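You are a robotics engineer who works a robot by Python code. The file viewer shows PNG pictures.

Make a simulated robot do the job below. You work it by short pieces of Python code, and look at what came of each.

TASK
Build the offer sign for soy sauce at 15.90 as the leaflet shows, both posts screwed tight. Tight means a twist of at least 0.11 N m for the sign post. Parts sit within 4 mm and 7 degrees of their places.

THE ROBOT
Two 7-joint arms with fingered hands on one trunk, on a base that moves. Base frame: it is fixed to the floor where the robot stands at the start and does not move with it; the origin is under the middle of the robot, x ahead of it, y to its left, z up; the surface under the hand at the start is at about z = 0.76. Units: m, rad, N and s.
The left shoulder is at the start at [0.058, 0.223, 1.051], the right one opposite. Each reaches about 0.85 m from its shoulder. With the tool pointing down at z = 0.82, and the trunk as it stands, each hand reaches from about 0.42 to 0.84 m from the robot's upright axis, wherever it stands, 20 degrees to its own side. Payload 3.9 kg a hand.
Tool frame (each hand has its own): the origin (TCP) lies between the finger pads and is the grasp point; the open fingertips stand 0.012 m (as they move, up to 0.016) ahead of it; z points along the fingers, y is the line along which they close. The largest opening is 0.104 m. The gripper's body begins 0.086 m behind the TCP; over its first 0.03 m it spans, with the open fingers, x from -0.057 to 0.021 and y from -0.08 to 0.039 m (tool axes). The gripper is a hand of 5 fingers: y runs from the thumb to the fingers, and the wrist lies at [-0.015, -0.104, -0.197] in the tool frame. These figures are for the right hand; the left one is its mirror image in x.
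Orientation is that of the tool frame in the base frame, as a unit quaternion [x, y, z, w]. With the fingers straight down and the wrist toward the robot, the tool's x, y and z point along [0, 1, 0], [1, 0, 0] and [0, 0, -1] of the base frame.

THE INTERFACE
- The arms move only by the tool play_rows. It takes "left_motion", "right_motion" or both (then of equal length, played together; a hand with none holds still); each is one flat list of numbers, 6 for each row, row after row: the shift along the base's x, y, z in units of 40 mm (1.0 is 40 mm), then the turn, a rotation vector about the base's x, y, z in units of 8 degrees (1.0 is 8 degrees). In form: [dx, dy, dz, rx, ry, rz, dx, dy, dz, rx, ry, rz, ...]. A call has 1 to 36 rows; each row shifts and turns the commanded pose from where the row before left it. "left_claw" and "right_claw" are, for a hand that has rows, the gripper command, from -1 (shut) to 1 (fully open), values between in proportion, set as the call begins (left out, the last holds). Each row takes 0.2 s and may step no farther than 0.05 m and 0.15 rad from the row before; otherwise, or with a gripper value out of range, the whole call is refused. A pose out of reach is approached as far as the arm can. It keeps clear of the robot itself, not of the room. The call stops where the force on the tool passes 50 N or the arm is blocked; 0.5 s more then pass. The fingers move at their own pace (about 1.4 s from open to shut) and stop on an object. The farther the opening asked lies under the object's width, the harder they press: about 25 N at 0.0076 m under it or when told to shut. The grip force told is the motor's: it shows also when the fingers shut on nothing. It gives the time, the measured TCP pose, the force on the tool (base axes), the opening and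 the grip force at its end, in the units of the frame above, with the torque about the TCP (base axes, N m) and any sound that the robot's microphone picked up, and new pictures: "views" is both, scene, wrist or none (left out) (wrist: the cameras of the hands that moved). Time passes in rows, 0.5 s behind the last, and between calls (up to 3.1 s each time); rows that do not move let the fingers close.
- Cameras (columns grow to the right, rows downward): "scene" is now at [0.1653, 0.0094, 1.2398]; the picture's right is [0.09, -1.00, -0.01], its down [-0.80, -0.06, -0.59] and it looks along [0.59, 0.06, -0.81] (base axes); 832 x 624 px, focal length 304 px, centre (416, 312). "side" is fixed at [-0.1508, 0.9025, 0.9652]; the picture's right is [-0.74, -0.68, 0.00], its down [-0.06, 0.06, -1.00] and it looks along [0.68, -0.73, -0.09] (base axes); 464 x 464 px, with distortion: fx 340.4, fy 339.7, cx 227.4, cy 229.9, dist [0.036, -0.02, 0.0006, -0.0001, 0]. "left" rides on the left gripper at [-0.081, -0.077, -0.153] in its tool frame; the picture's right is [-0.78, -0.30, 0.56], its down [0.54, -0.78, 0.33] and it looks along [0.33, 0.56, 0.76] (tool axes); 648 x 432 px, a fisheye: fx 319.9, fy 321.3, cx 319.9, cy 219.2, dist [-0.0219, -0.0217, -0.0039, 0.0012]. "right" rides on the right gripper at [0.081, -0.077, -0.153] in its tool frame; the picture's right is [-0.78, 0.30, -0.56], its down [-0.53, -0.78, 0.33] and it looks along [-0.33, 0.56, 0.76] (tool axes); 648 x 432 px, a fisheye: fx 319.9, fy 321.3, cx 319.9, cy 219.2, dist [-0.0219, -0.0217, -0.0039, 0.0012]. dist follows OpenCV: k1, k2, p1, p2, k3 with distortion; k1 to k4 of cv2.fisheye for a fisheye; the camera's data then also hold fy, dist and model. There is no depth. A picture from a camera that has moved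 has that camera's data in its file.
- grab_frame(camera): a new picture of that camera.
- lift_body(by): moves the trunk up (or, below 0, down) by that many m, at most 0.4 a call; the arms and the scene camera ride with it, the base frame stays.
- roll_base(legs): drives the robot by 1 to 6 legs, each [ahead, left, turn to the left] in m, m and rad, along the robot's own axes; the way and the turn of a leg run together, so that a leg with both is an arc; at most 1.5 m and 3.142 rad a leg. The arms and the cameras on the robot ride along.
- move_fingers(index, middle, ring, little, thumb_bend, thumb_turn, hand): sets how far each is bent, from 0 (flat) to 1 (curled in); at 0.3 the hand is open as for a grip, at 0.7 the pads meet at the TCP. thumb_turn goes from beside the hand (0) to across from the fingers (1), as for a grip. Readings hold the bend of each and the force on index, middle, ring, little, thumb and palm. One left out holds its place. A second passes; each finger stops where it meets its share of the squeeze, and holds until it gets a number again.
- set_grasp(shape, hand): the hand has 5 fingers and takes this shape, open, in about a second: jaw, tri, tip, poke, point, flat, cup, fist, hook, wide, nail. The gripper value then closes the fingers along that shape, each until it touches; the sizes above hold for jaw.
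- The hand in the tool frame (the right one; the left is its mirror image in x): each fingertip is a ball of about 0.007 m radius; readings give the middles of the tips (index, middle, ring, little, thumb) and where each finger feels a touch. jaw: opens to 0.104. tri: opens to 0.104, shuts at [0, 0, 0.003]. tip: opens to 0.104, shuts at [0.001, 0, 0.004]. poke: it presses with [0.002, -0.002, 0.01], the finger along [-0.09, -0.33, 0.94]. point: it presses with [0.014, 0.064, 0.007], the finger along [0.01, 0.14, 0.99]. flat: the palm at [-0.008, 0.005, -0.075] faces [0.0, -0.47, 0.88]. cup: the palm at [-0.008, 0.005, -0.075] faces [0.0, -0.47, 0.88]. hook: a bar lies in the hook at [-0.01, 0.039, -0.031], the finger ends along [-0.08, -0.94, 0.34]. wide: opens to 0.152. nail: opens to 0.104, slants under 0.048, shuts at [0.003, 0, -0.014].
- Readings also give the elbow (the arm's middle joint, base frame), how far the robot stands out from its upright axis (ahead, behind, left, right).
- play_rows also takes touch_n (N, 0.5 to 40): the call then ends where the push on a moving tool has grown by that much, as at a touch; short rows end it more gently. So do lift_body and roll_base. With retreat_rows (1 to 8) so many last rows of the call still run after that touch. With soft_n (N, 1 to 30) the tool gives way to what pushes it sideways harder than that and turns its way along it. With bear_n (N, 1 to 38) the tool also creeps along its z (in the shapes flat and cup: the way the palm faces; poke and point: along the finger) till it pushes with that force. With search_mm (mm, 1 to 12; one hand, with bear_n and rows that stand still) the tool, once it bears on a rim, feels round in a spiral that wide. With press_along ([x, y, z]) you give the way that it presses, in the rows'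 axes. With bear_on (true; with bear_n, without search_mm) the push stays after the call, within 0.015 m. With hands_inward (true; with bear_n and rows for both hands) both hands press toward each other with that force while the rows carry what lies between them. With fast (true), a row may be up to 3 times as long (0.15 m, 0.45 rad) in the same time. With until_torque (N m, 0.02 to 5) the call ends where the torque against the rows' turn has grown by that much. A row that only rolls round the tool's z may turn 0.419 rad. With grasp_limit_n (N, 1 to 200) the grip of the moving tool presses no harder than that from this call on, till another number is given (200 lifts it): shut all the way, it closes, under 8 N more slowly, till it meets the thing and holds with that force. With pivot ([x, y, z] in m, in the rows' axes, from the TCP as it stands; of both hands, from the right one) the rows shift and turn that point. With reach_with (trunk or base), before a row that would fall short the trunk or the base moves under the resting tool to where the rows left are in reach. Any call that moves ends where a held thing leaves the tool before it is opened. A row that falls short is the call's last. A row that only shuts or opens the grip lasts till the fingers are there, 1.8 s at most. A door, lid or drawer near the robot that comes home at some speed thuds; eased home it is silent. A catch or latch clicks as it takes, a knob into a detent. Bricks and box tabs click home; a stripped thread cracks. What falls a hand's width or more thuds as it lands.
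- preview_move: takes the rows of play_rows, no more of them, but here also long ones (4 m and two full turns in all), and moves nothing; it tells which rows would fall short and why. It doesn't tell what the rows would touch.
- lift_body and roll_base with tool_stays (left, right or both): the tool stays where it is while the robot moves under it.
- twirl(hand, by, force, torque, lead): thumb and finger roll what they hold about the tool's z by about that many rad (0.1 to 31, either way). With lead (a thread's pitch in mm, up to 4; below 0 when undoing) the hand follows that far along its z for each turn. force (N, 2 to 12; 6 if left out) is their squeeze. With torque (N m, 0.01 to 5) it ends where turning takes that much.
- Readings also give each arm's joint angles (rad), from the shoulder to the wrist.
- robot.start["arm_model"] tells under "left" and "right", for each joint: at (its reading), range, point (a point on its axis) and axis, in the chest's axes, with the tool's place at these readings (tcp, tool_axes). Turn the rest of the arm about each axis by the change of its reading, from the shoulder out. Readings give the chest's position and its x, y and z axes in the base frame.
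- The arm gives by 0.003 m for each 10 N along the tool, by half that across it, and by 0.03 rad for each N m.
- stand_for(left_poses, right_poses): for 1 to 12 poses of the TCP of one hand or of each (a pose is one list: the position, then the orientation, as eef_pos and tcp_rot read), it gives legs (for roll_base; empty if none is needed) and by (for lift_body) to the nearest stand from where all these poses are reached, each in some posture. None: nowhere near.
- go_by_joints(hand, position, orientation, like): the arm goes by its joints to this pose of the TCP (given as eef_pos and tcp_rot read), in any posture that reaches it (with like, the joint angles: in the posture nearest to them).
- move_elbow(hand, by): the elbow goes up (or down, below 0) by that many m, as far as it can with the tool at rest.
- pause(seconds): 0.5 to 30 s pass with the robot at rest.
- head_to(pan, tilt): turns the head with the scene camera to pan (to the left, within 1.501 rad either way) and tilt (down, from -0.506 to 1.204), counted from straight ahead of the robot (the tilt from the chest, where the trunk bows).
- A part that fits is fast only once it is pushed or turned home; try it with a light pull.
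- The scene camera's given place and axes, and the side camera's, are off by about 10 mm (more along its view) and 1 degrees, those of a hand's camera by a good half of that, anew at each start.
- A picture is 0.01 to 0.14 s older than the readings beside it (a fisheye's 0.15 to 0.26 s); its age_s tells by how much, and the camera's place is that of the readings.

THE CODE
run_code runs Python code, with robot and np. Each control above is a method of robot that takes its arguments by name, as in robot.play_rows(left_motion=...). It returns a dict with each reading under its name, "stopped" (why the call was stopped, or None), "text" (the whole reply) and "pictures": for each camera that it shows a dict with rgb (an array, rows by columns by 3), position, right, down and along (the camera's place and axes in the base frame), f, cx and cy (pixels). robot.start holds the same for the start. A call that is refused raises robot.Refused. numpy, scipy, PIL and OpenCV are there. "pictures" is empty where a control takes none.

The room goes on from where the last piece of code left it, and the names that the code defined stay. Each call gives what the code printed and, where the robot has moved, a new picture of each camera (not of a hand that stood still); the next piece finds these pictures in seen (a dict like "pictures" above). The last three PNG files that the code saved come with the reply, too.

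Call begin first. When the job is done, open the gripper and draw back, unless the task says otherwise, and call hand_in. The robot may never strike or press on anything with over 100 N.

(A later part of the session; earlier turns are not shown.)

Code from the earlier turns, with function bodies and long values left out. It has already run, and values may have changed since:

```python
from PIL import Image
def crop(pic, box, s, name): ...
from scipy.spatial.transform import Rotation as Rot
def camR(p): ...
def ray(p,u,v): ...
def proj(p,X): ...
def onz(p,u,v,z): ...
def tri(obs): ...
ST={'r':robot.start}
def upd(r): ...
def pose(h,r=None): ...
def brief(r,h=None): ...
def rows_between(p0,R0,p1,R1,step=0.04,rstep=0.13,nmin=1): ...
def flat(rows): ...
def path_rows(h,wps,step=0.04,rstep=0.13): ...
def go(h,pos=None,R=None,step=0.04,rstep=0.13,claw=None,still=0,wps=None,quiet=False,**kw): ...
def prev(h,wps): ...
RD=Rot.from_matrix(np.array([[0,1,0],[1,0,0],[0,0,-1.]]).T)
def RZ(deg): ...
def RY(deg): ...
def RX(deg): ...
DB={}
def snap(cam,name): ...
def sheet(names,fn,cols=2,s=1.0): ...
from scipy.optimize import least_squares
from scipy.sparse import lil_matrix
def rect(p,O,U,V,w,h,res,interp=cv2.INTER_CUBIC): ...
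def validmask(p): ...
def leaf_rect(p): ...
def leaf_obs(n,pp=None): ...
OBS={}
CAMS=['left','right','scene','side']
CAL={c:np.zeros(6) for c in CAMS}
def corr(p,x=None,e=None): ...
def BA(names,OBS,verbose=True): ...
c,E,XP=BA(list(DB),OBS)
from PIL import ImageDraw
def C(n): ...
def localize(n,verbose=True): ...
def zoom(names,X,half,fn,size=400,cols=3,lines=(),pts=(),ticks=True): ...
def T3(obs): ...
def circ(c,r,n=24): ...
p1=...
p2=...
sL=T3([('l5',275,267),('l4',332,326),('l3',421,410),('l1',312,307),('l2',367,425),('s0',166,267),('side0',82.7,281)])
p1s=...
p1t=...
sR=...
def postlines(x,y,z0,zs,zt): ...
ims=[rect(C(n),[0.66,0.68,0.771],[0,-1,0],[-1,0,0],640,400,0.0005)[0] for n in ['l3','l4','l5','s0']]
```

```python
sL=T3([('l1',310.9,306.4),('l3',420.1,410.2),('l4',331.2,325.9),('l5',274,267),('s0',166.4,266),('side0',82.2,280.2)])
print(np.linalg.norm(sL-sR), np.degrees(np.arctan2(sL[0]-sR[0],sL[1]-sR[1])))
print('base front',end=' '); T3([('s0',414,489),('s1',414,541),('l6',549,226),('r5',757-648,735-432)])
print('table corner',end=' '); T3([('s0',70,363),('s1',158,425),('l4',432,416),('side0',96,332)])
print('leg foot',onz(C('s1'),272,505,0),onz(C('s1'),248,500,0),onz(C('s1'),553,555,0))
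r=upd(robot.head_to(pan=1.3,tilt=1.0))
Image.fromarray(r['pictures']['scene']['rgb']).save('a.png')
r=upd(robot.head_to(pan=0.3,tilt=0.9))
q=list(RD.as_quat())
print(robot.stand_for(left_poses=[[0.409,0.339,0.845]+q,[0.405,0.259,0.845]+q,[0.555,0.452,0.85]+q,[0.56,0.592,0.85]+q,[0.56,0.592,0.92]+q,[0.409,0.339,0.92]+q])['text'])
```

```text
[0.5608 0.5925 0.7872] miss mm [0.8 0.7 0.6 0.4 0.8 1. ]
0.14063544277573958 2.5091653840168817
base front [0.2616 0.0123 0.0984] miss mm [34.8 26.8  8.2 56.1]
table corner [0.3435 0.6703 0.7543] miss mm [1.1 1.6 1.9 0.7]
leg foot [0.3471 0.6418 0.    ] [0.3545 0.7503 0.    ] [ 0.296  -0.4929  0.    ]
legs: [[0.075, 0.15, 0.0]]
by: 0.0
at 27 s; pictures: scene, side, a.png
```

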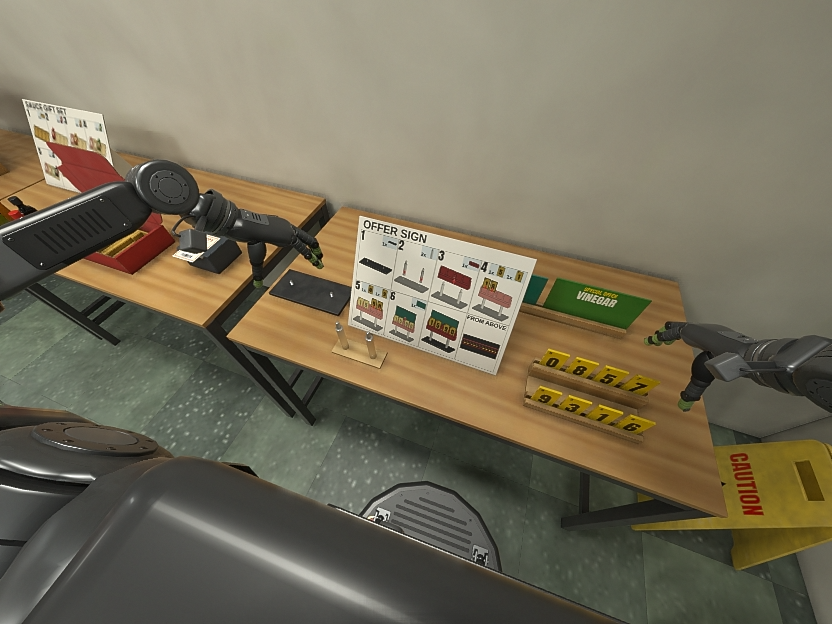

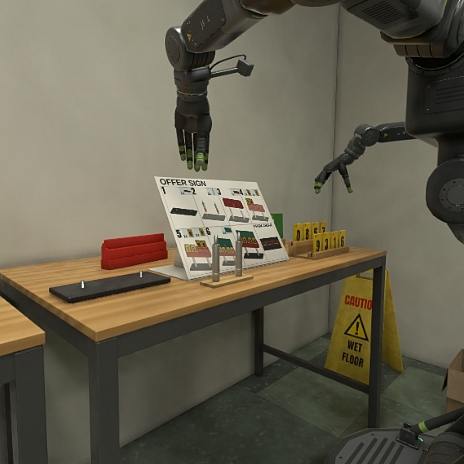

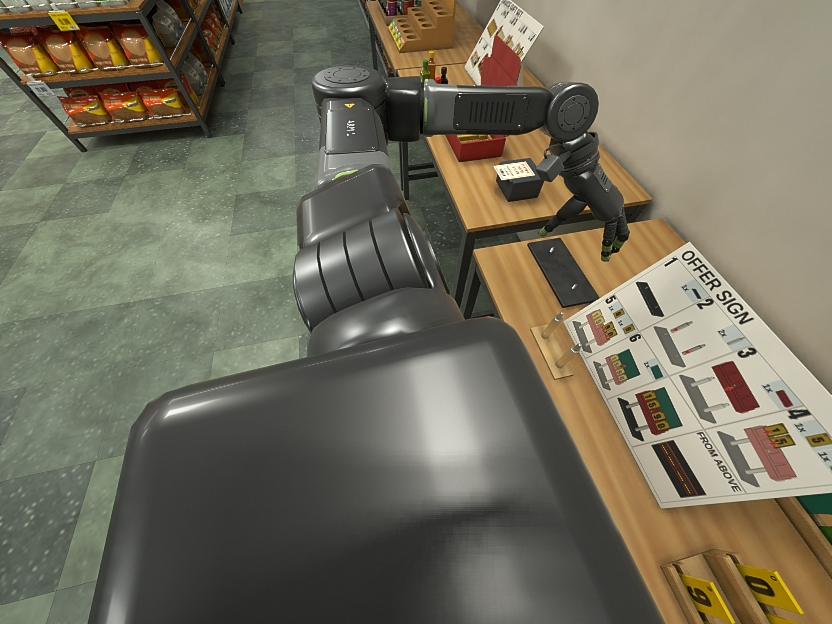

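```python
r=go('right',[0.40,-0.33,1.12],RD)
r=upd(robot.roll_base(legs=[[0,0.27,0]])); brief(r)
r=upd(robot.set_grasp(shape='tip',hand='left')); print(r['left_fingertips'], r['left_bend'])
for c,n in [('scene','s3'),('left','l7'),('right','r7')]:
    snap(c,n); localize(n)
```

```text
right pos [ 0.3979 -0.3282  1.122 ] z [ 0.  0. -1.] y [1. 0. 0.] F [-0.5, 0.0, -0.6] M [0.0, -0.01, -0.02] gap 0.1036 ff 0.0 [0.0, 0.0, 0.0, 0.0, 0.0, 0.0]
t 28.0 stopped: None | base [0.0008, -0.0016, -0.0] | sound: []
left pos [0.3968 0.6717 1.0395] z [ 0.002 -0.006 -1.   ] y [ 0.707 -0.707  0.006] F [-0.2, -0.5, -0.1] M [-0.02, -0.01, 0.01] gap 0.1035 ff 0.1 [0.0, 0.1, 0.0, 0.0, 0.0, 0.0]
right pos [ 0.3982 -0.0557  1.1216] z [-0.003 -0.003 -1.   ] y [ 1.    -0.    -0.003] F [0.3, 0.6, -0.8] M [0.01, 0.0, 0.03] gap 0.1036 ff 0.1 [0.1, 0.0, 0.0, 0.1, 0.0, 0.1]
t 30.6 stopped: None | base [-0.0021, 0.2695, 0.001] | sound: []
[[0.0001, 0.0577, 0.003], [0.0094, -0.0039, -0.0411], [0.0252, -0.007, -0.0524], [0.0358, -0.0086, -0.0556], [-0.0004, -0.0594, 0.0022]] [0.31, 0.9, 0.93, 0.92, 0.33, 0.97]
s3 69 e [-0.7  0.5 -0.3  0.3  0.2  0.5] rms 0.04
l7 24 e [-1.   0.8 -0.4 -0.1  0.7 -1.3] rms 0.07
r7 62 e [-1.6  0.4  0.6 -0.5 -1.7  1.1] rms 0.05
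at 31 s; pictures: scene, right, left, side
```

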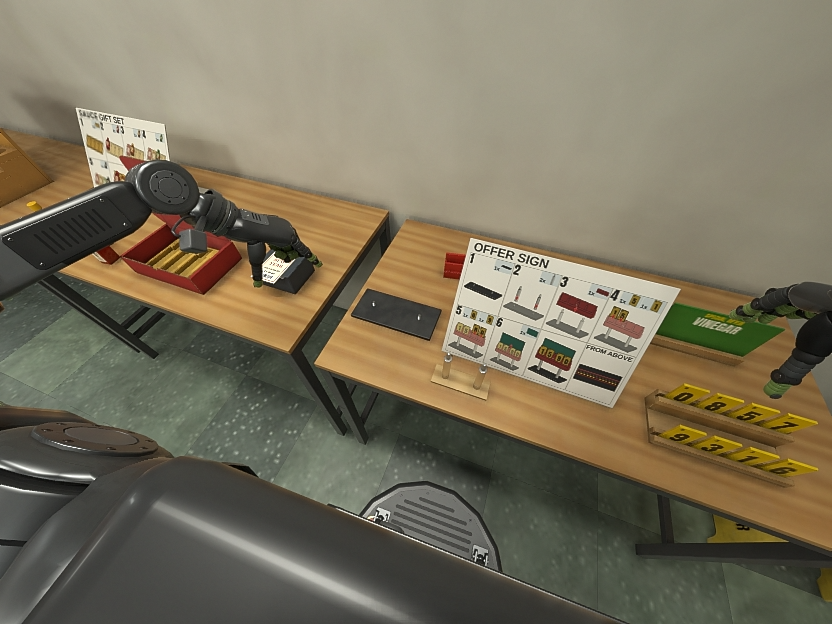

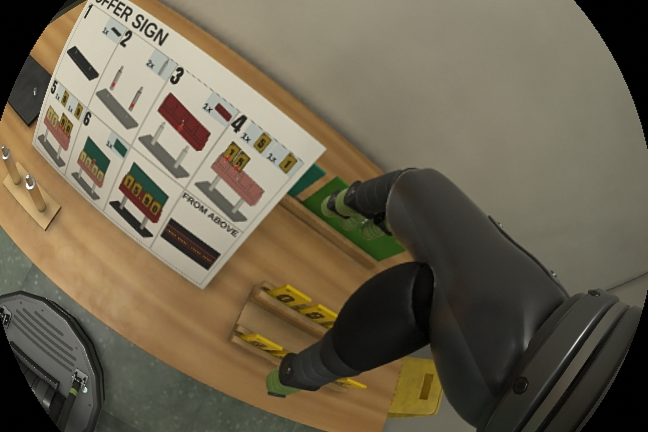

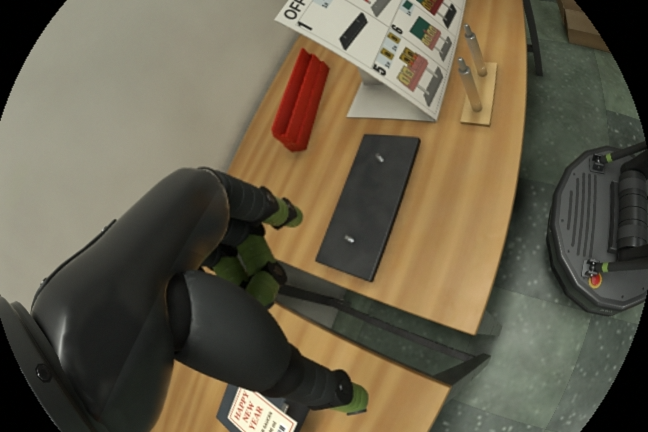

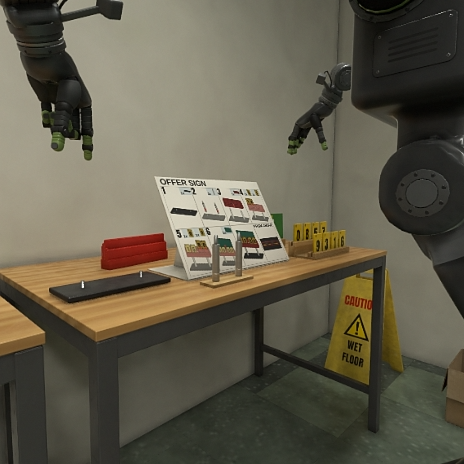

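```python
def cl(g): return float(np.clip(-1+2*g/0.104,-1,1))
POST1=np.array([0.4092,0.3388]); POST2=np.array([0.405,0.259])
r=prev('left',[([0.409,0.339,0.95],RD),([0.409,0.339,0.85],RD),([0.409,0.339,0.92],RD),([0.56,0.592,0.92],RD),([0.56,0.592,0.85],RD)])
if r['text'].startswith('every'):
    r=go('left',wps=[([0.409,0.45,1.0],RD),([*POST1,0.91],RD)],claw=cl(0.045),still=3)
    print(r['left_fingertips'],r['left_joint angles'])
```

```text
every row is in reach
left fingertips at the last pose, as now bent (base frame): [[0.62, 0.593, 0.846], [0.558, 0.602, 0.891], [0.555, 0.618, 0.901], [0.553, 0.629, 0.905], [0.503, 0.593, 0.847]]
left pos [0.4107 0.34   0.9092] z [-0.008  0.003 -1.   ] y [ 1.     0.003 -0.008] F [-0.1, 0.3, 0.3] M [-0.02, 0.01, -0.01] gap 0.0461 ff 0.0 [0.0, 0.0, 0.1, 0.1, 0.0, 0.0]
t 35.1 stopped: None | base [-0.0021, 0.2694, 0.001] | sound: []
[[0.0001, 0.0298, 0.0038], [0.0086, -0.0041, -0.0468], [0.0255, -0.0076, -0.0556], [0.035, -0.0082, -0.0623], [-0.0005, -0.0312, 0.0028]] [0.578, 0.433, -0.988, 2.046, 0.178, -1.644, 1.052]
at 35 s; pictures: scene, left, side
```

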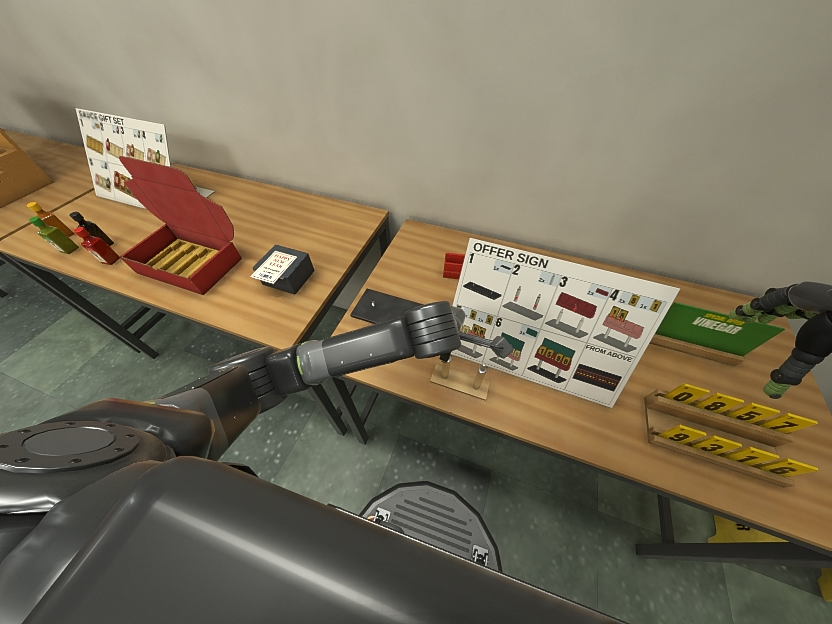

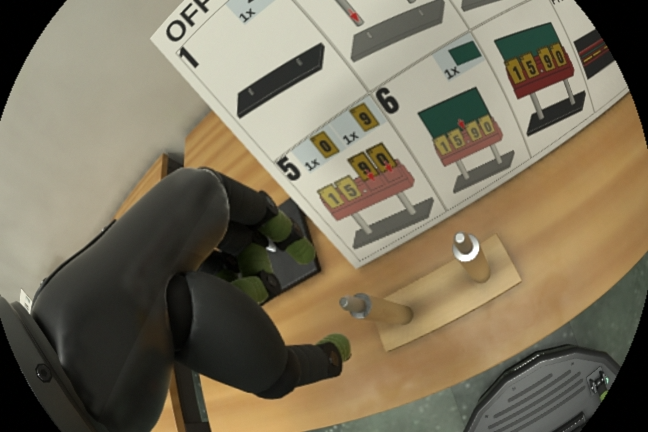

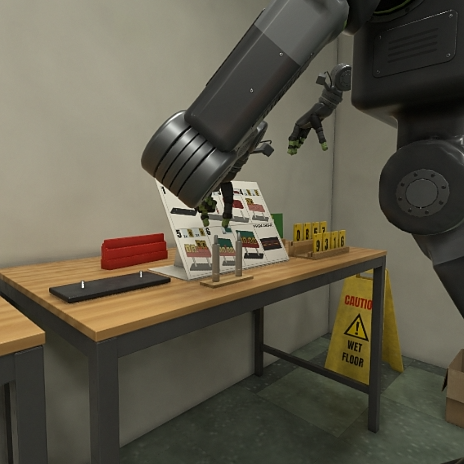

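```python
def fine(h,pos,R,n=3,tol=0.0004,rtol=0.004,quiet=False):
    r=ST['r']
    for i in range(n):
        p,Rr=pose(h)
        if np.linalg.norm(p-pos)<tol and (R*Rr.inv()).magnitude()<rtol: break
        r=go(h,pos,R,still=2,quiet=True)
        if r['stopped']: break
    if not quiet: brief(r,h)
    return r
def tips(h,r=None):
    r=r or ST['r']; p,R=pose(h,r); return p+R.apply(np.array(r[h+'_fingertips']))
def sph(c,rad,cam):
    d=np.array(c)-cam['position']; d/=np.linalg.norm(d); a=np.cross(d,[0.3,0.5,0.1]); a/=np.linalg.norm(a); b=np.cross(d,a)
    t=np.linspace(0,2*np.pi,20); return c+rad*(np.outer(np.cos(t),a)+np.outer(np.sin(t),b))
r=fine('left',np.array([*POST1,0.89]),RD)
snap('left','l8'); localize('l8'); snap('side','sd1')
tp=tips('left')
pl=postlines(*POST1,0.766,0.856,0.877)+postlines(*POST2,0.766,0.856,0.877)
zoom(['l8'],[0.41,0.33,0.86],0.07,'a.png',size=900,cols=1,lines=pl+[sph(tp[i],0.007,C('l8')) for i in (0,1,4)])
zoom(['sd1'],[0.41,0.33,0.86],0.09,'b.png',size=700,cols=1,lines=pl+[sph(tp[i],0.007,C('sd1')) for i in (0,1,4)])
```

```text
left pos [0.4088 0.3373 0.8898] z [ 0.001 -0.001 -1.   ] y [1.    0.004 0.001] F [-0.8, -0.4, -0.8] M [0.05, 0.0, -0.01] gap 0.0461 ff 0.0 [0.0, 0.0, 0.0, 0.0, 0.1, 0.1]
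t 37.2 stopped: None | base [-0.0021, 0.2694, 0.001] | sound: []
l8 27 e [ 0.2 -0.3  0.2  0.3  1.8 -0.4] rms 0.07
at 37 s; pictures: scene, left, side, a.png, b.png
```

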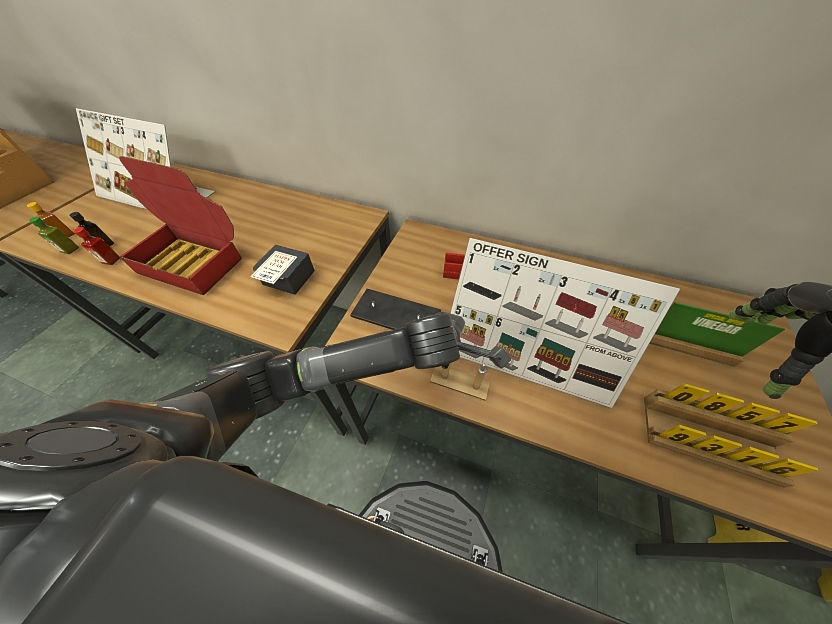

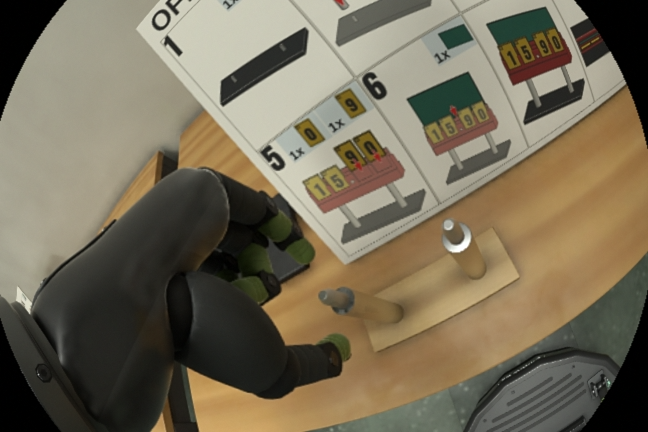

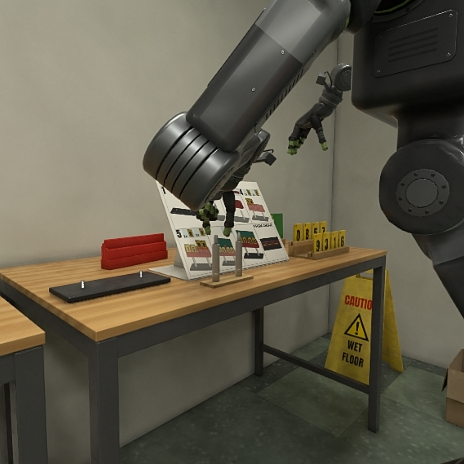

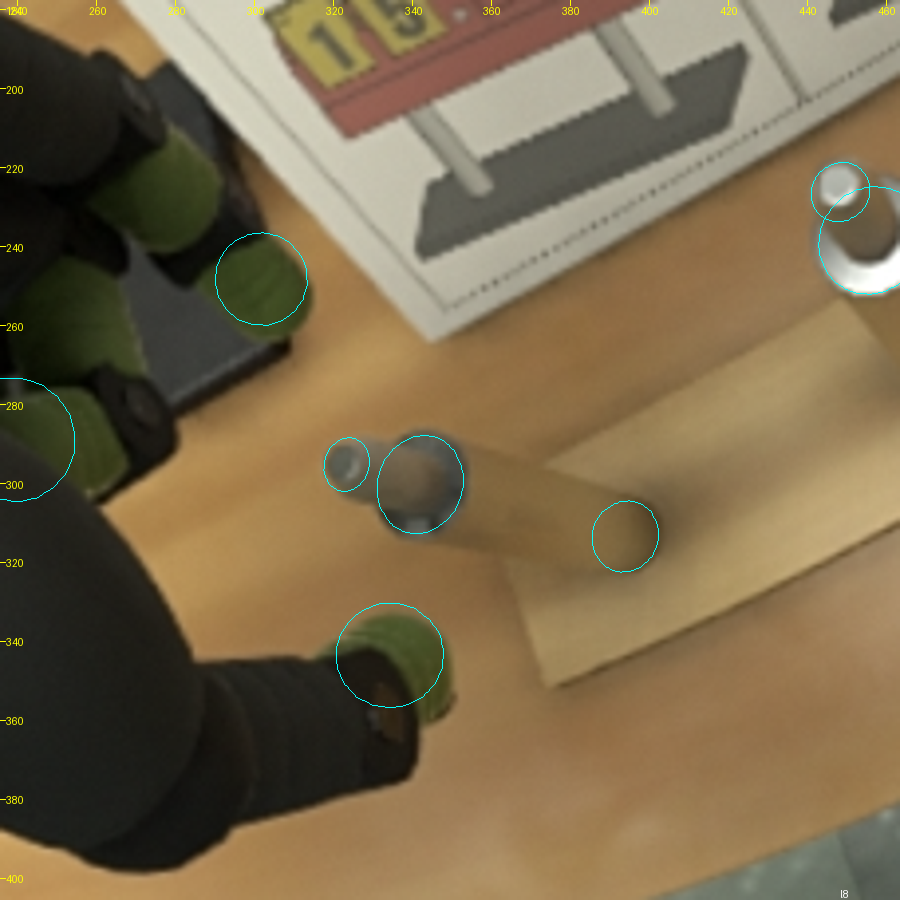

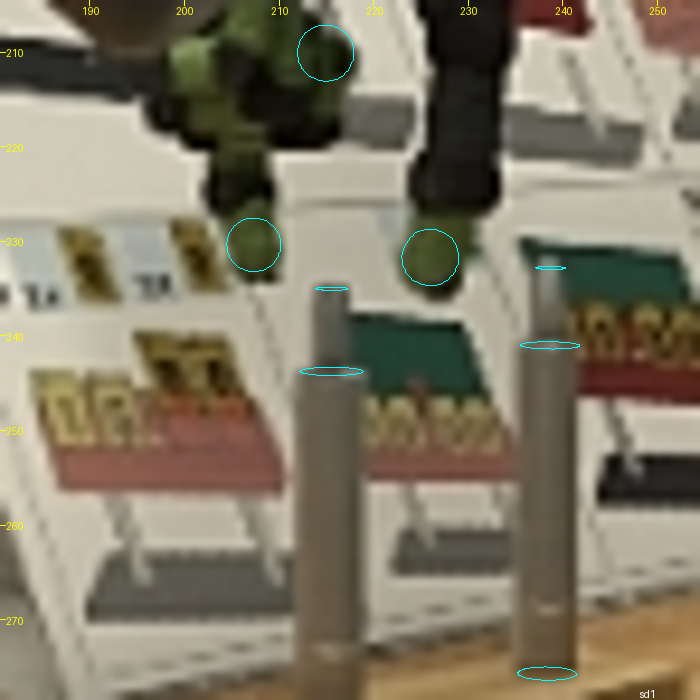

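```python
r=go('left',[*POST1,0.853],RD,step=0.005,touch_n=3,still=2)
for i in range(2):
    p,_=pose('left')
    if np.linalg.norm(p[:2]-POST1)>0.0005 and not r['stopped']: r=go('left',[*POST1,0.853],RD,still=2)
snap('left','t'); snap('side','t2')
zoom(['t','t2'],[0.41,0.338,0.85],0.06,'a.png',size=600,cols=2,lines=pl)
```

```text
left pos [0.4074 0.3401 0.8524] z [ 0.003  0.003 -1.   ] y [ 1.    -0.     0.003] F [-0.2, 0.5, -1.1] M [0.0, 0.0, 0.01] gap 0.0461 ff 0.0 [0.1, 0.1, 0.1, 0.0, 0.0, 0.1]
t 39.4 stopped: None | base [-0.0021, 0.2694, 0.001] | sound: []
left pos [0.4112 0.3375 0.8538] z [ 0.003  0.003 -1.   ] y [ 1.    -0.     0.003] F [0.5, -0.3, -0.1] M [0.02, 0.0, -0.01] gap 0.0461 ff 0.1 [0.0, 0.1, 0.0, 0.0, 0.0, 0.0]
t 40.1 stopped: None | base [-0.0021, 0.2694, 0.001] | sound: []
left pos [0.4091 0.3401 0.8522] z [-0.007  0.001 -1.   ] y [ 1.    -0.003 -0.007] F [0.1, 0.8, -0.9] M [0.0, -0.01, -0.01] gap 0.0461 ff 0.1 [0.1, 0.0, 0.0, 0.0, 0.0, 0.0]
t 40.8 stopped: None | base [-0.0021, 0.2694, 0.001] | sound: []
at 41 s; pictures: scene, left, side, a.png
```

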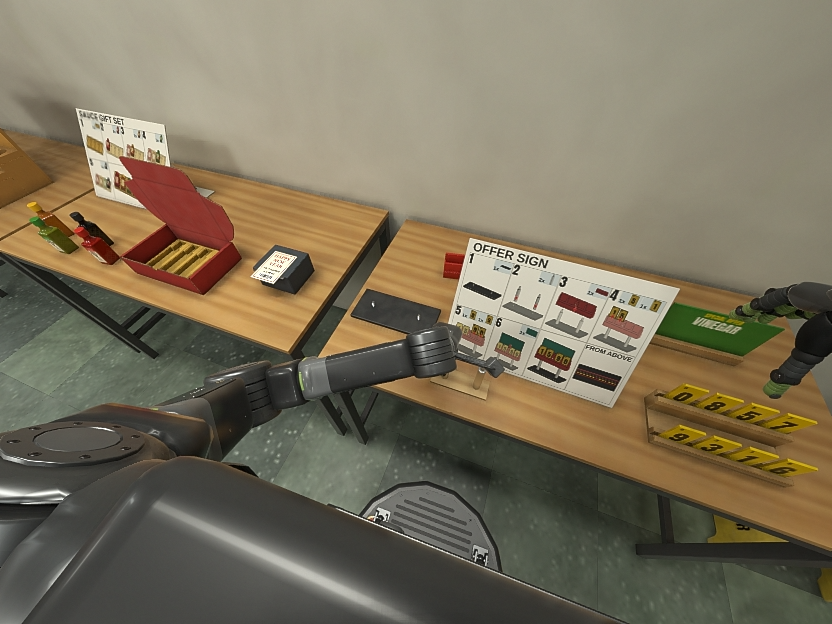

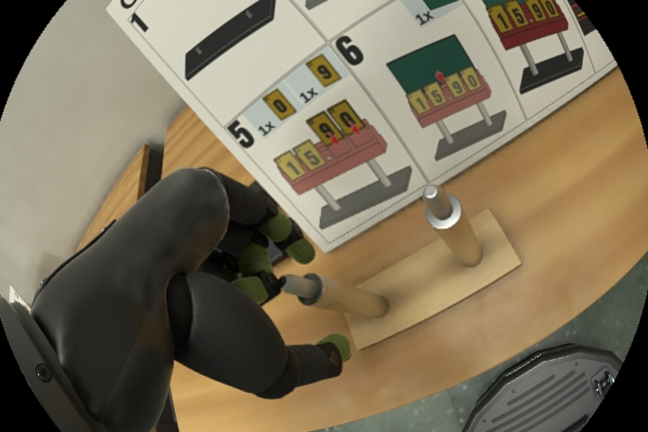

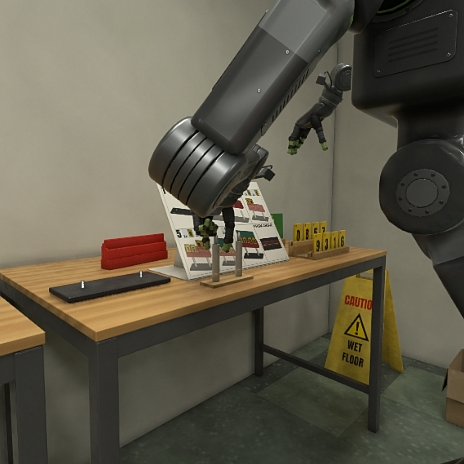

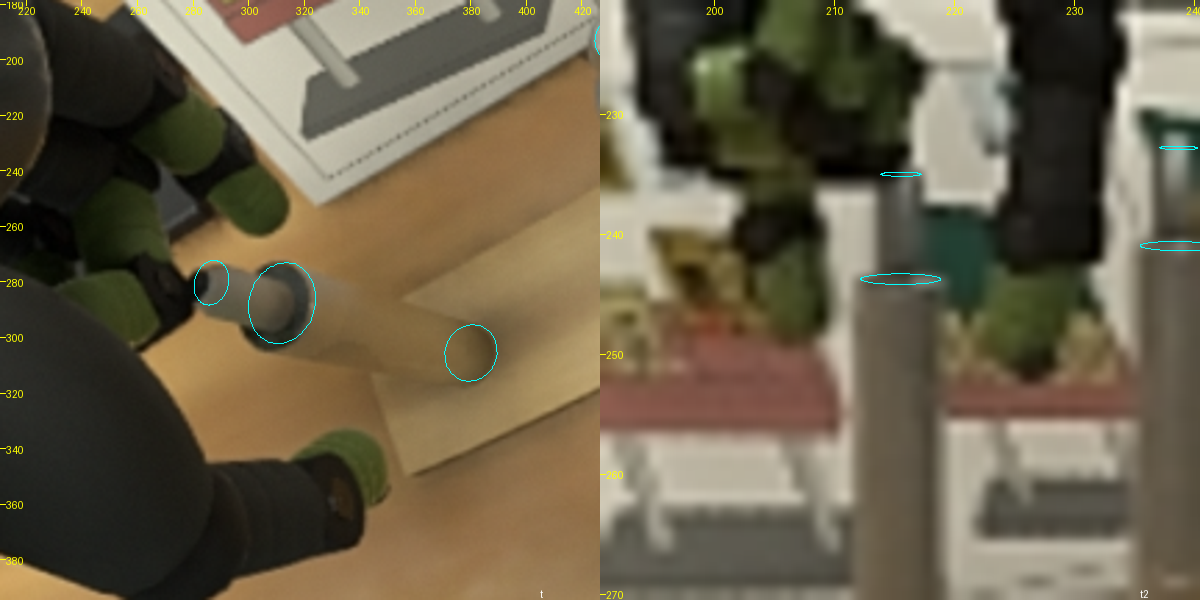

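```python
def nudge(h,d=(0,0,0),rv=(0,0,0),n=1,still=2,claw=None,quiet=False,**kw):
    row=list(np.array(d)/n/0.04)+list(np.array(rv)/n/np.radians(8))
    a={h+'_motion':flat([row]*n+[[0]*6]*still)}
    if claw is not None: a[h+'_claw']=claw
    r=upd(robot.play_rows(**a,**kw))
    if not quiet: brief(r,h)
    return r
r=nudge('left',(0,-0.0007,0))
r=upd(robot.pause(seconds=0.6)); brief(r,'left')
r=nudge('left',claw=-1,still=4,grasp_limit_n=10)
print(r['text'])
snap('left','t'); snap('side','t2'); localize('t')
zoom(['t','t2'],[0.41,0.338,0.83],0.07,'a.png',size=600,cols=2,lines=pl)
```

```text
left pos [0.4091 0.3401 0.8521] z [-0.007  0.004 -1.   ] y [ 1.    -0.003 -0.007] F [1.1, 0.3, -0.5] M [0.03, -0.05, 0.04] gap 0.0461 ff 0.1 [0.0, 0.1, 0.1, 0.0, 0.0, 0.0]
t 41.5 stopped: None | base [-0.0021, 0.2694, 0.001] | sound: []
left pos [0.4091 0.3401 0.8521] z [-0.007  0.004 -1.   ] y [ 1.    -0.003 -0.007] F [-0.2, 0.6, -0.3] M [-0.02, 0.0, 0.03] gap 0.0461 ff 0.0 [0.1, 0.1, 0.0, 0.0, 0.0, 0.0]
t 42.1 stopped: None | base [-0.0021, 0.2694, 0.001] | sound: []
left pos [0.4092 0.3401 0.8521] z [-0.007  0.004 -1.   ] y [ 1.    -0.003 -0.007] F [-0.5, 1.0, 0.4] M [-0.01, -0.04, 0.0] gap 0.0122 ff 9.5 [9.4, 0.1, 0.1, 0.1, 9.1, 0.1]
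t 44.9 stopped: None | base [-0.0021, 0.2694, 0.001] | sound: []
time_s: 44.9
left_eef_pos: [0.4092, 0.3401, 0.8521]
left_tcp_rot: [0.708, 0.706, -0.001, -0.004]
left_contact_force: [-0.5, 1.0, 0.4]
left_mean force: [-0.05, -0.02, 0.24]
left_moment: [-0.01, -0.04, 0.0]
left_finger_gap: 0.0122
left_finger_force: 9.5
left_shape: tip
left_bend: [0.65, 0.99, 1.0, 1.0, 0.65, 1.0]
left_finger forces: [9.4, 0.1, 0.1, 0.1, 9.1, 0.1]
left_fingertips: [[-0.0009, 0.012, 0.004], [0.0082, -0.0029, -0.0558], [0.0239, -0.0066, -0.064], [0.0358, -0.0067, -0.0692], [0.0002, -0.0152, 0.0031]]
left_touch: [[-0.0009, 0.0079, 0.0035], -, -, -, [-0.0013, -0.0092, 0.0033]]
left_joint angles: [0.506, 0.445, -1.047, 1.941, 0.098, -1.489, 1.089]
left_elbow: [0.1657, 0.62, 1.0067]
right_eef_pos: [0.3995, -0.0586, 1.1207]
right_tcp_rot: [0.707, 0.707, 0.0, -0.001]
right_contact_force: [0.0, 0.2, -0.4]
right_mean force: [0.0, -0.15, -0.06]
right_moment: [0.02, 0.0, -0.02]
right_finger_gap: 0.1036
right_finger_force: 0.1
right_shape: jaw
right_bend: [0.3, 0.3, 0.3, 0.3, 0.3, 0.97]
right_finger forces: [0.1, 0.1, 0.0, 0.0, 0.0, 0.1]
right_fingertips: [[0.006, 0.058, 0.0022], [-0.0116, 0.059, 0.0038], [-0.0277, 0.0599, 0.0004], [-0.0426, 0.0568, -0.0192], [-0.0002, -0.0594, 0.0017]]
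right_joint angles: [1.391, 1.426, -1.171, 2.231, -1.922, 1.312, -2.316]
right_elbow: [0.0714, -0.2691, 1.2638]
left joints allow a turn about the tool's z of: [4.014, -0.873]
trunk travel left (down, up): [-0.378, 0.014]
robot x, y, heading: [-0.0021, 0.2694, 0.001]
stands out: [0.476, 0.312, 0.42, 0.616]
chest position: [-0.0291, 0.2696, 1.2642]
chest axes: [[1.0, 0.0, -0.0015], [0.0, 1.0, 0.0013], [0.0015, -0.0013, 1.0]]
head pan, tilt: [0.3, 0.899]
t 21 e [ 0.4 -1.1 -0.7 -2.   0.7  0.5] rms 0.1
at 45 s; pictures: scene, left, side, a.png
```

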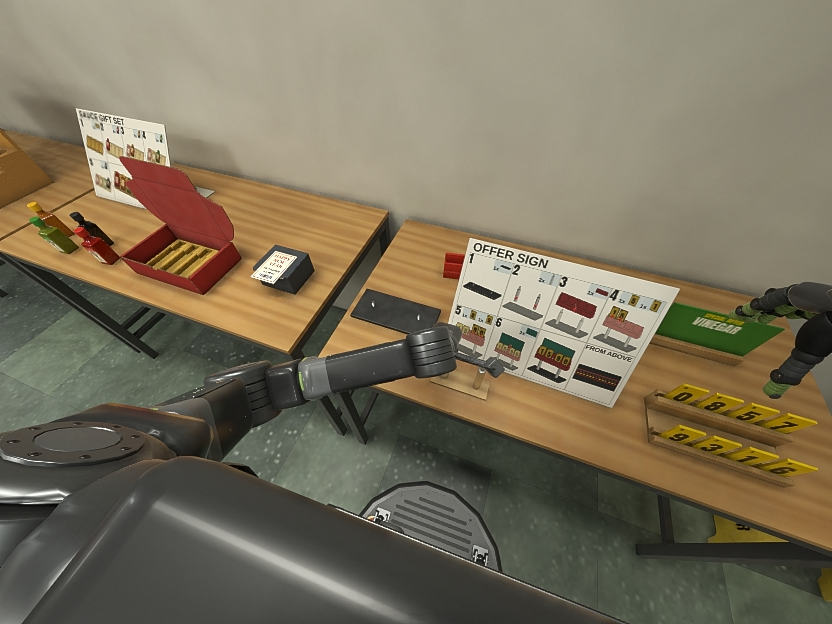

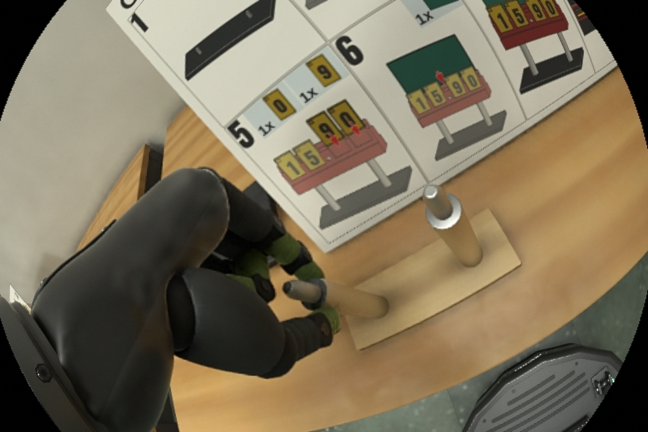

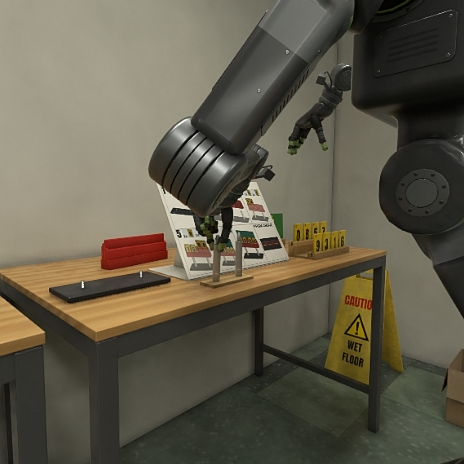

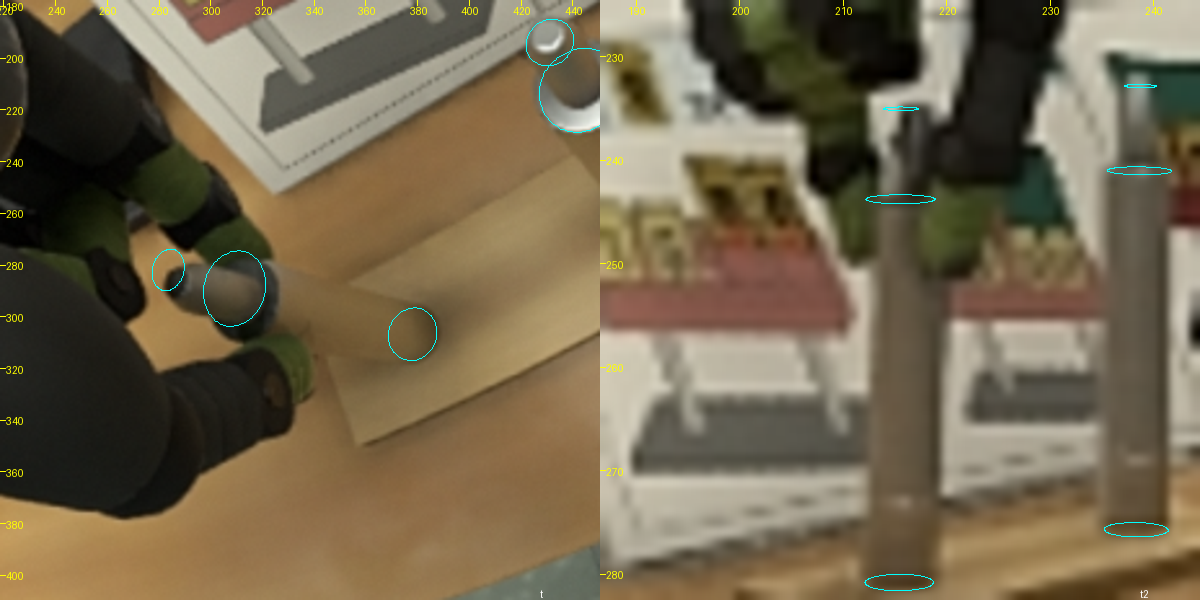

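```python
r=nudge('left',(0,0,0.03),n=8,touch_n=5,still=2); print(r['left_mean force'],r['left_touch'])
if not r['stopped']:
    r=nudge('left',(0,0,0.03),n=3,still=3); print(r['left_mean force'],r['left_touch'])
snap('left','t'); snap('side','t2'); localize('t')
p,R=pose('left'); 
def held_post(h='left',dx=(0,-0.0016),zs=-0.004):
    p,R=pose(h); L=[]
    for z,rad in [(zs+0.09,0.008),(zs,0.008),(zs-0.021,0.004)]:
        L.append(p+R.apply(circ([dx[0],dx[1],z],rad)))
    return L
zoom(['t','t2'],p-[0,0,0.04],0.08,'a.png',size=650,cols=2,lines=held_post())
```

```text
left pos [0.4078 0.3393 0.8698] z [-0.006 -0.003 -1.   ] y [ 1.    -0.006 -0.006] F [0.6, 0.9, 0.7] M [0.01, -0.01, -0.01] gap 0.0 ff 9.5 [0.0, 0.0, 0.0, 0.0, 0.0, 0.0]
t 46.6 stopped: stopped in row 7 (left hand): the held thing left the tool; the commanded pose is now the measured one | base [-0.0021, 0.2694, 0.001] | sound: []
Traceback (most recent call last):
  File "code18", line 2, in <module>
    r=nudge('left',(0,0,0.03),n=8,touch_n=5,still=2); print(r['left_mean force'],r['left_touch'])
                                                            ~^^^^^^^^^^^^^^^^^^^
KeyError: 'left_mean force'
at 47 s; pictures: scene, left, side
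```

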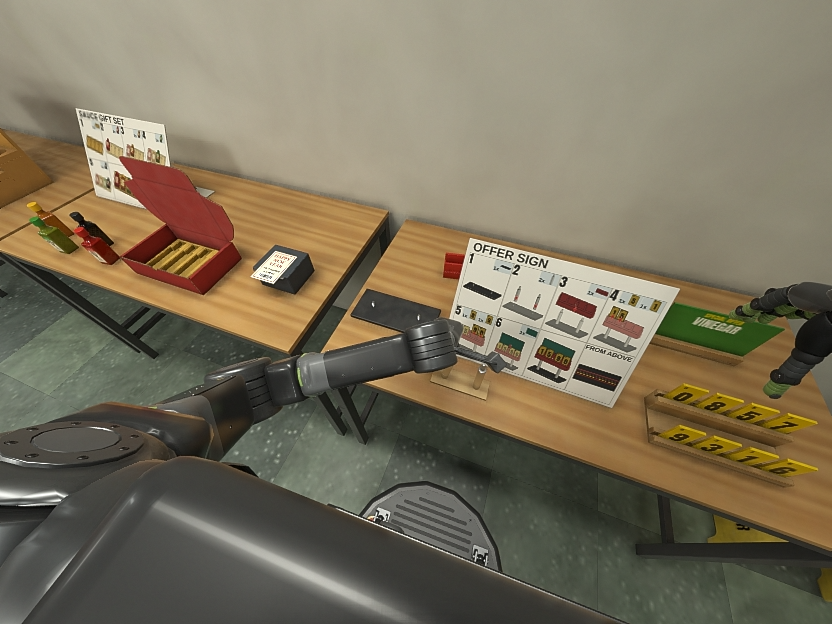

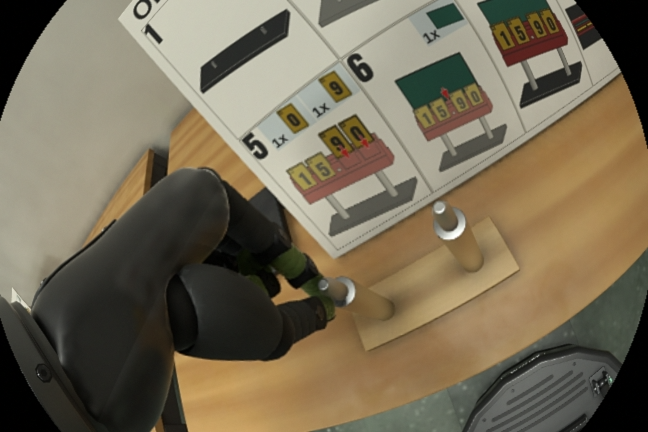

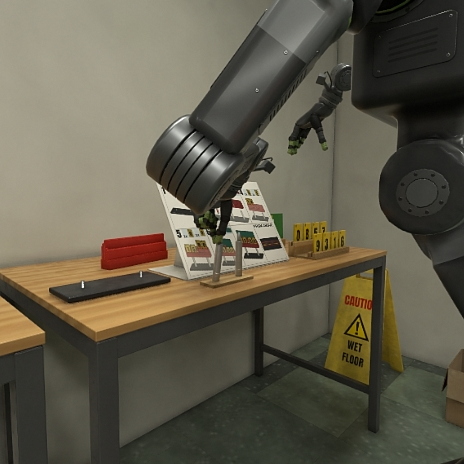

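```python
snap('left','t'); snap('side','t2'); snap('scene','t3'); snap('right','t4')
for n in ['t','t3','t4']: localize(n)
E.pop('t2',None)
zoom(['t','t2','t3','t4'],[0.409,0.335,0.825],0.075,'a.png',size=650,cols=2,lines=pl)
r=upd(robot.pause(seconds=0.6)); print(r['text'][:900])
```

```text
t 22 e [ 0.1  0.5 -0.4  0.7  0.6 -1.1] rms 0.07
t3 66 e [-0.7  0.5 -0.2  0.3  0.3  0.4] rms 0.04
t4 62 e [-1.5 -0.1 -0.5  0.7 -2.4 -0.4] rms 0.05
time_s: 47.2
left_eef_pos: [0.4084, 0.3377, 0.8706]
left_tcp_rot: [0.709, 0.705, -0.003, -0.001]
left_contact_force: [1.5, 0.8, 0.6]
left_mean force: [0.68, 0.99, 0.51]
left_moment: [-0.02, 0.02, 0.0]
left_finger_gap: 0.0
left_finger_force: 4.9
left_shape: tip
left_bend: [0.68, 0.98, 1.0, 1.0, 0.7, 1.0]
left_finger forces: [0.0, 0.0, 0.0, 0.0, 0.0, 0.1]
left_fingertips: [[-0.0008, 0.0051, 0.0042], [0.008, -0.0033, -0.0552], [0.0254, -0.0066, -0.0622], [0.0358, -0.008, -0.0686], [0.0006, -0.0061, 0.0026]]
left_joint angles: [0.524, 0.443, -1.028, 1.979, 0.122, -1.529, 1.073]
left_elbow: [0.1668, 0.6209, 1.0065]
right_eef_pos: [0.3995, -0.0589, 1.1206]
right_tcp_rot: [0.707, 0.707, 0.0, -0.001]
right_contact_force: [0.5, 0.2, 0.0]
right_mean force: [0.03, -0.04, 0.27]
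right_moment: [-0.01, -0.04, 0.0]
right_finger_gap: 0.1036
right_finger_force: 0.1
right_shape: jaw
right_bend: [0.3, 0.3,
at 47 s; pictures: scene, side, a.png
```

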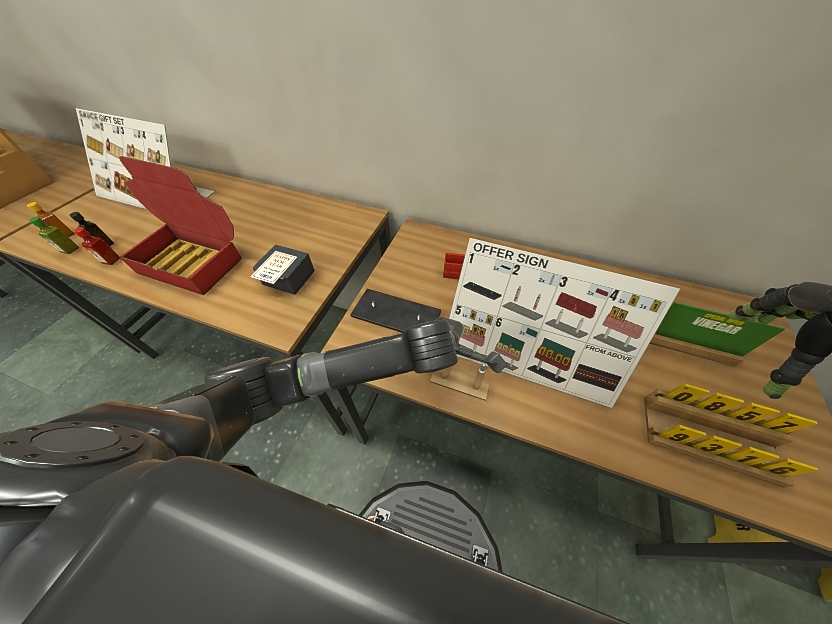

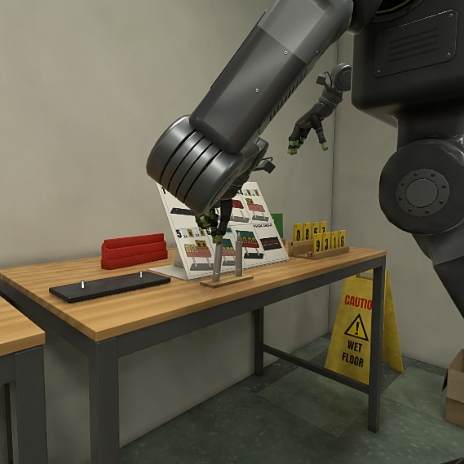

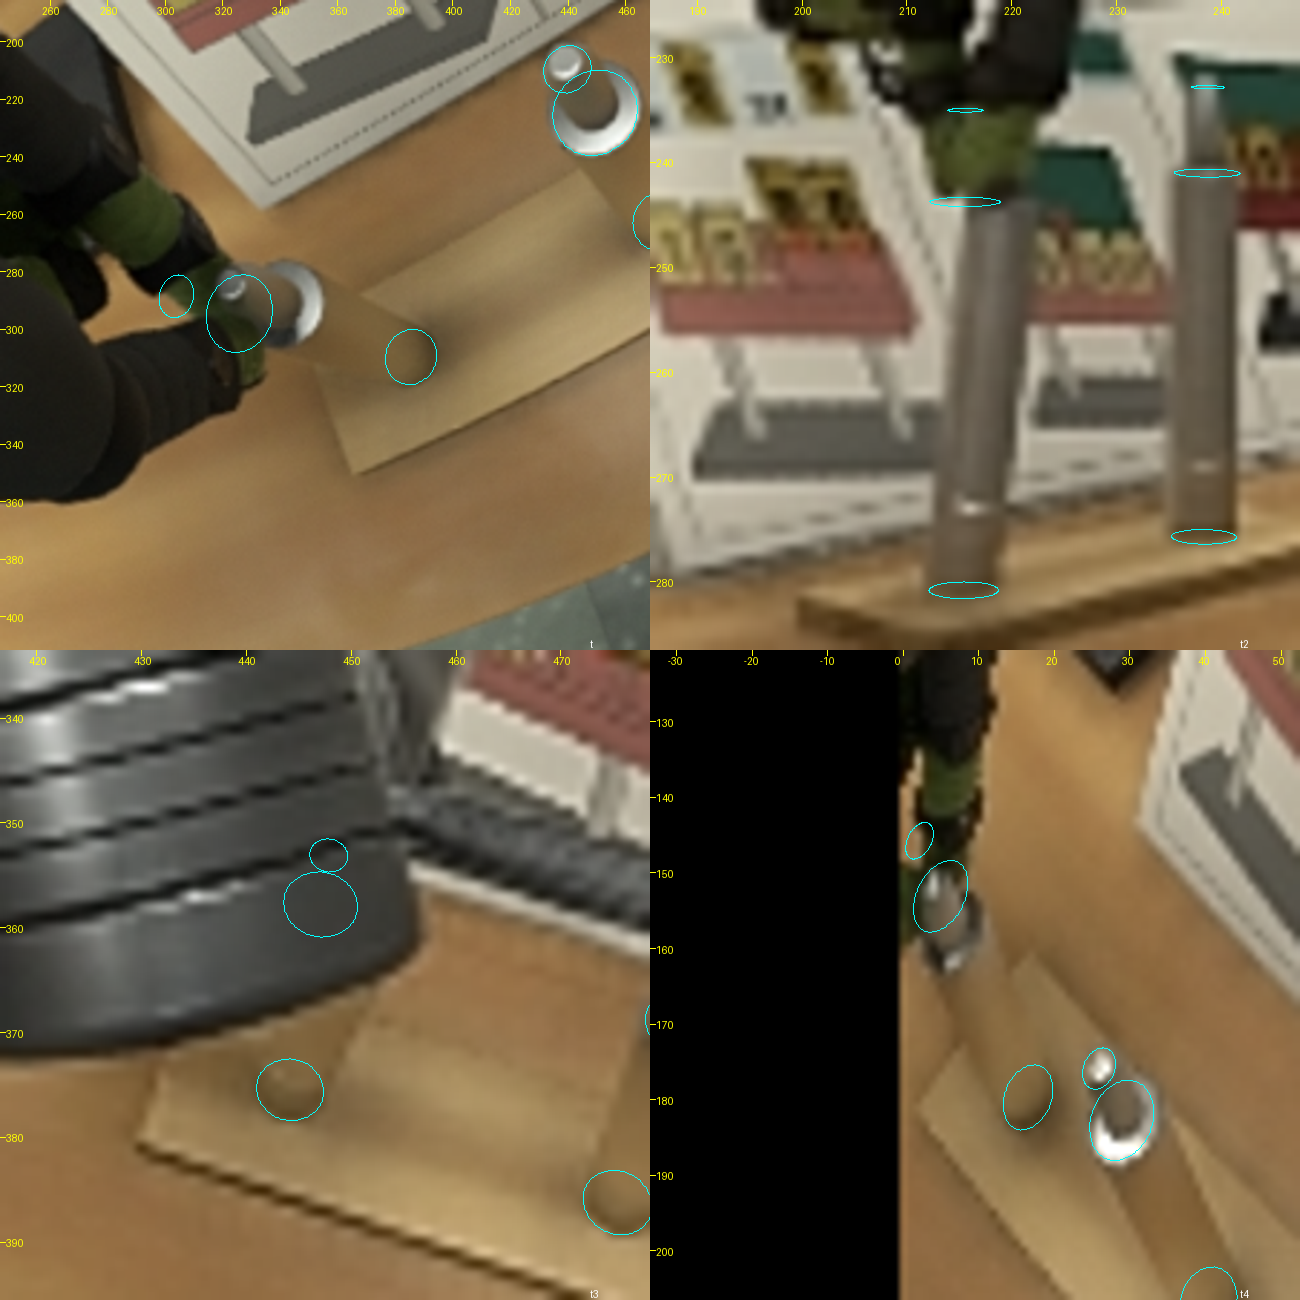

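```python
r=nudge('left',(0.001,0.016,0),n=12,still=3)
snap('left','t'); snap('side','t2'); localize('t')
zoom(['t','t2'],[0.409,0.335,0.825],0.075,'a.png',size=650,cols=2,lines=pl)
```

```text
left pos [0.4091 0.3543 0.8698] z [-0.006 -0.003 -1.   ] y [ 1.    -0.006 -0.006] F [-0.1, 0.0, -0.2] M [0.06, -0.02, -0.01] gap 0.0 ff 9.5 [0.0, 0.1, 0.1, 0.0, 0.0, 0.0]
t 50.3 stopped: None | base [-0.0021, 0.2694, 0.001] | sound: []
t 21 e [-0.3  0.1 -0.5  0.1  2.2  0.2] rms 0.08
at 51 s; pictures: scene, left, side, a.png
```

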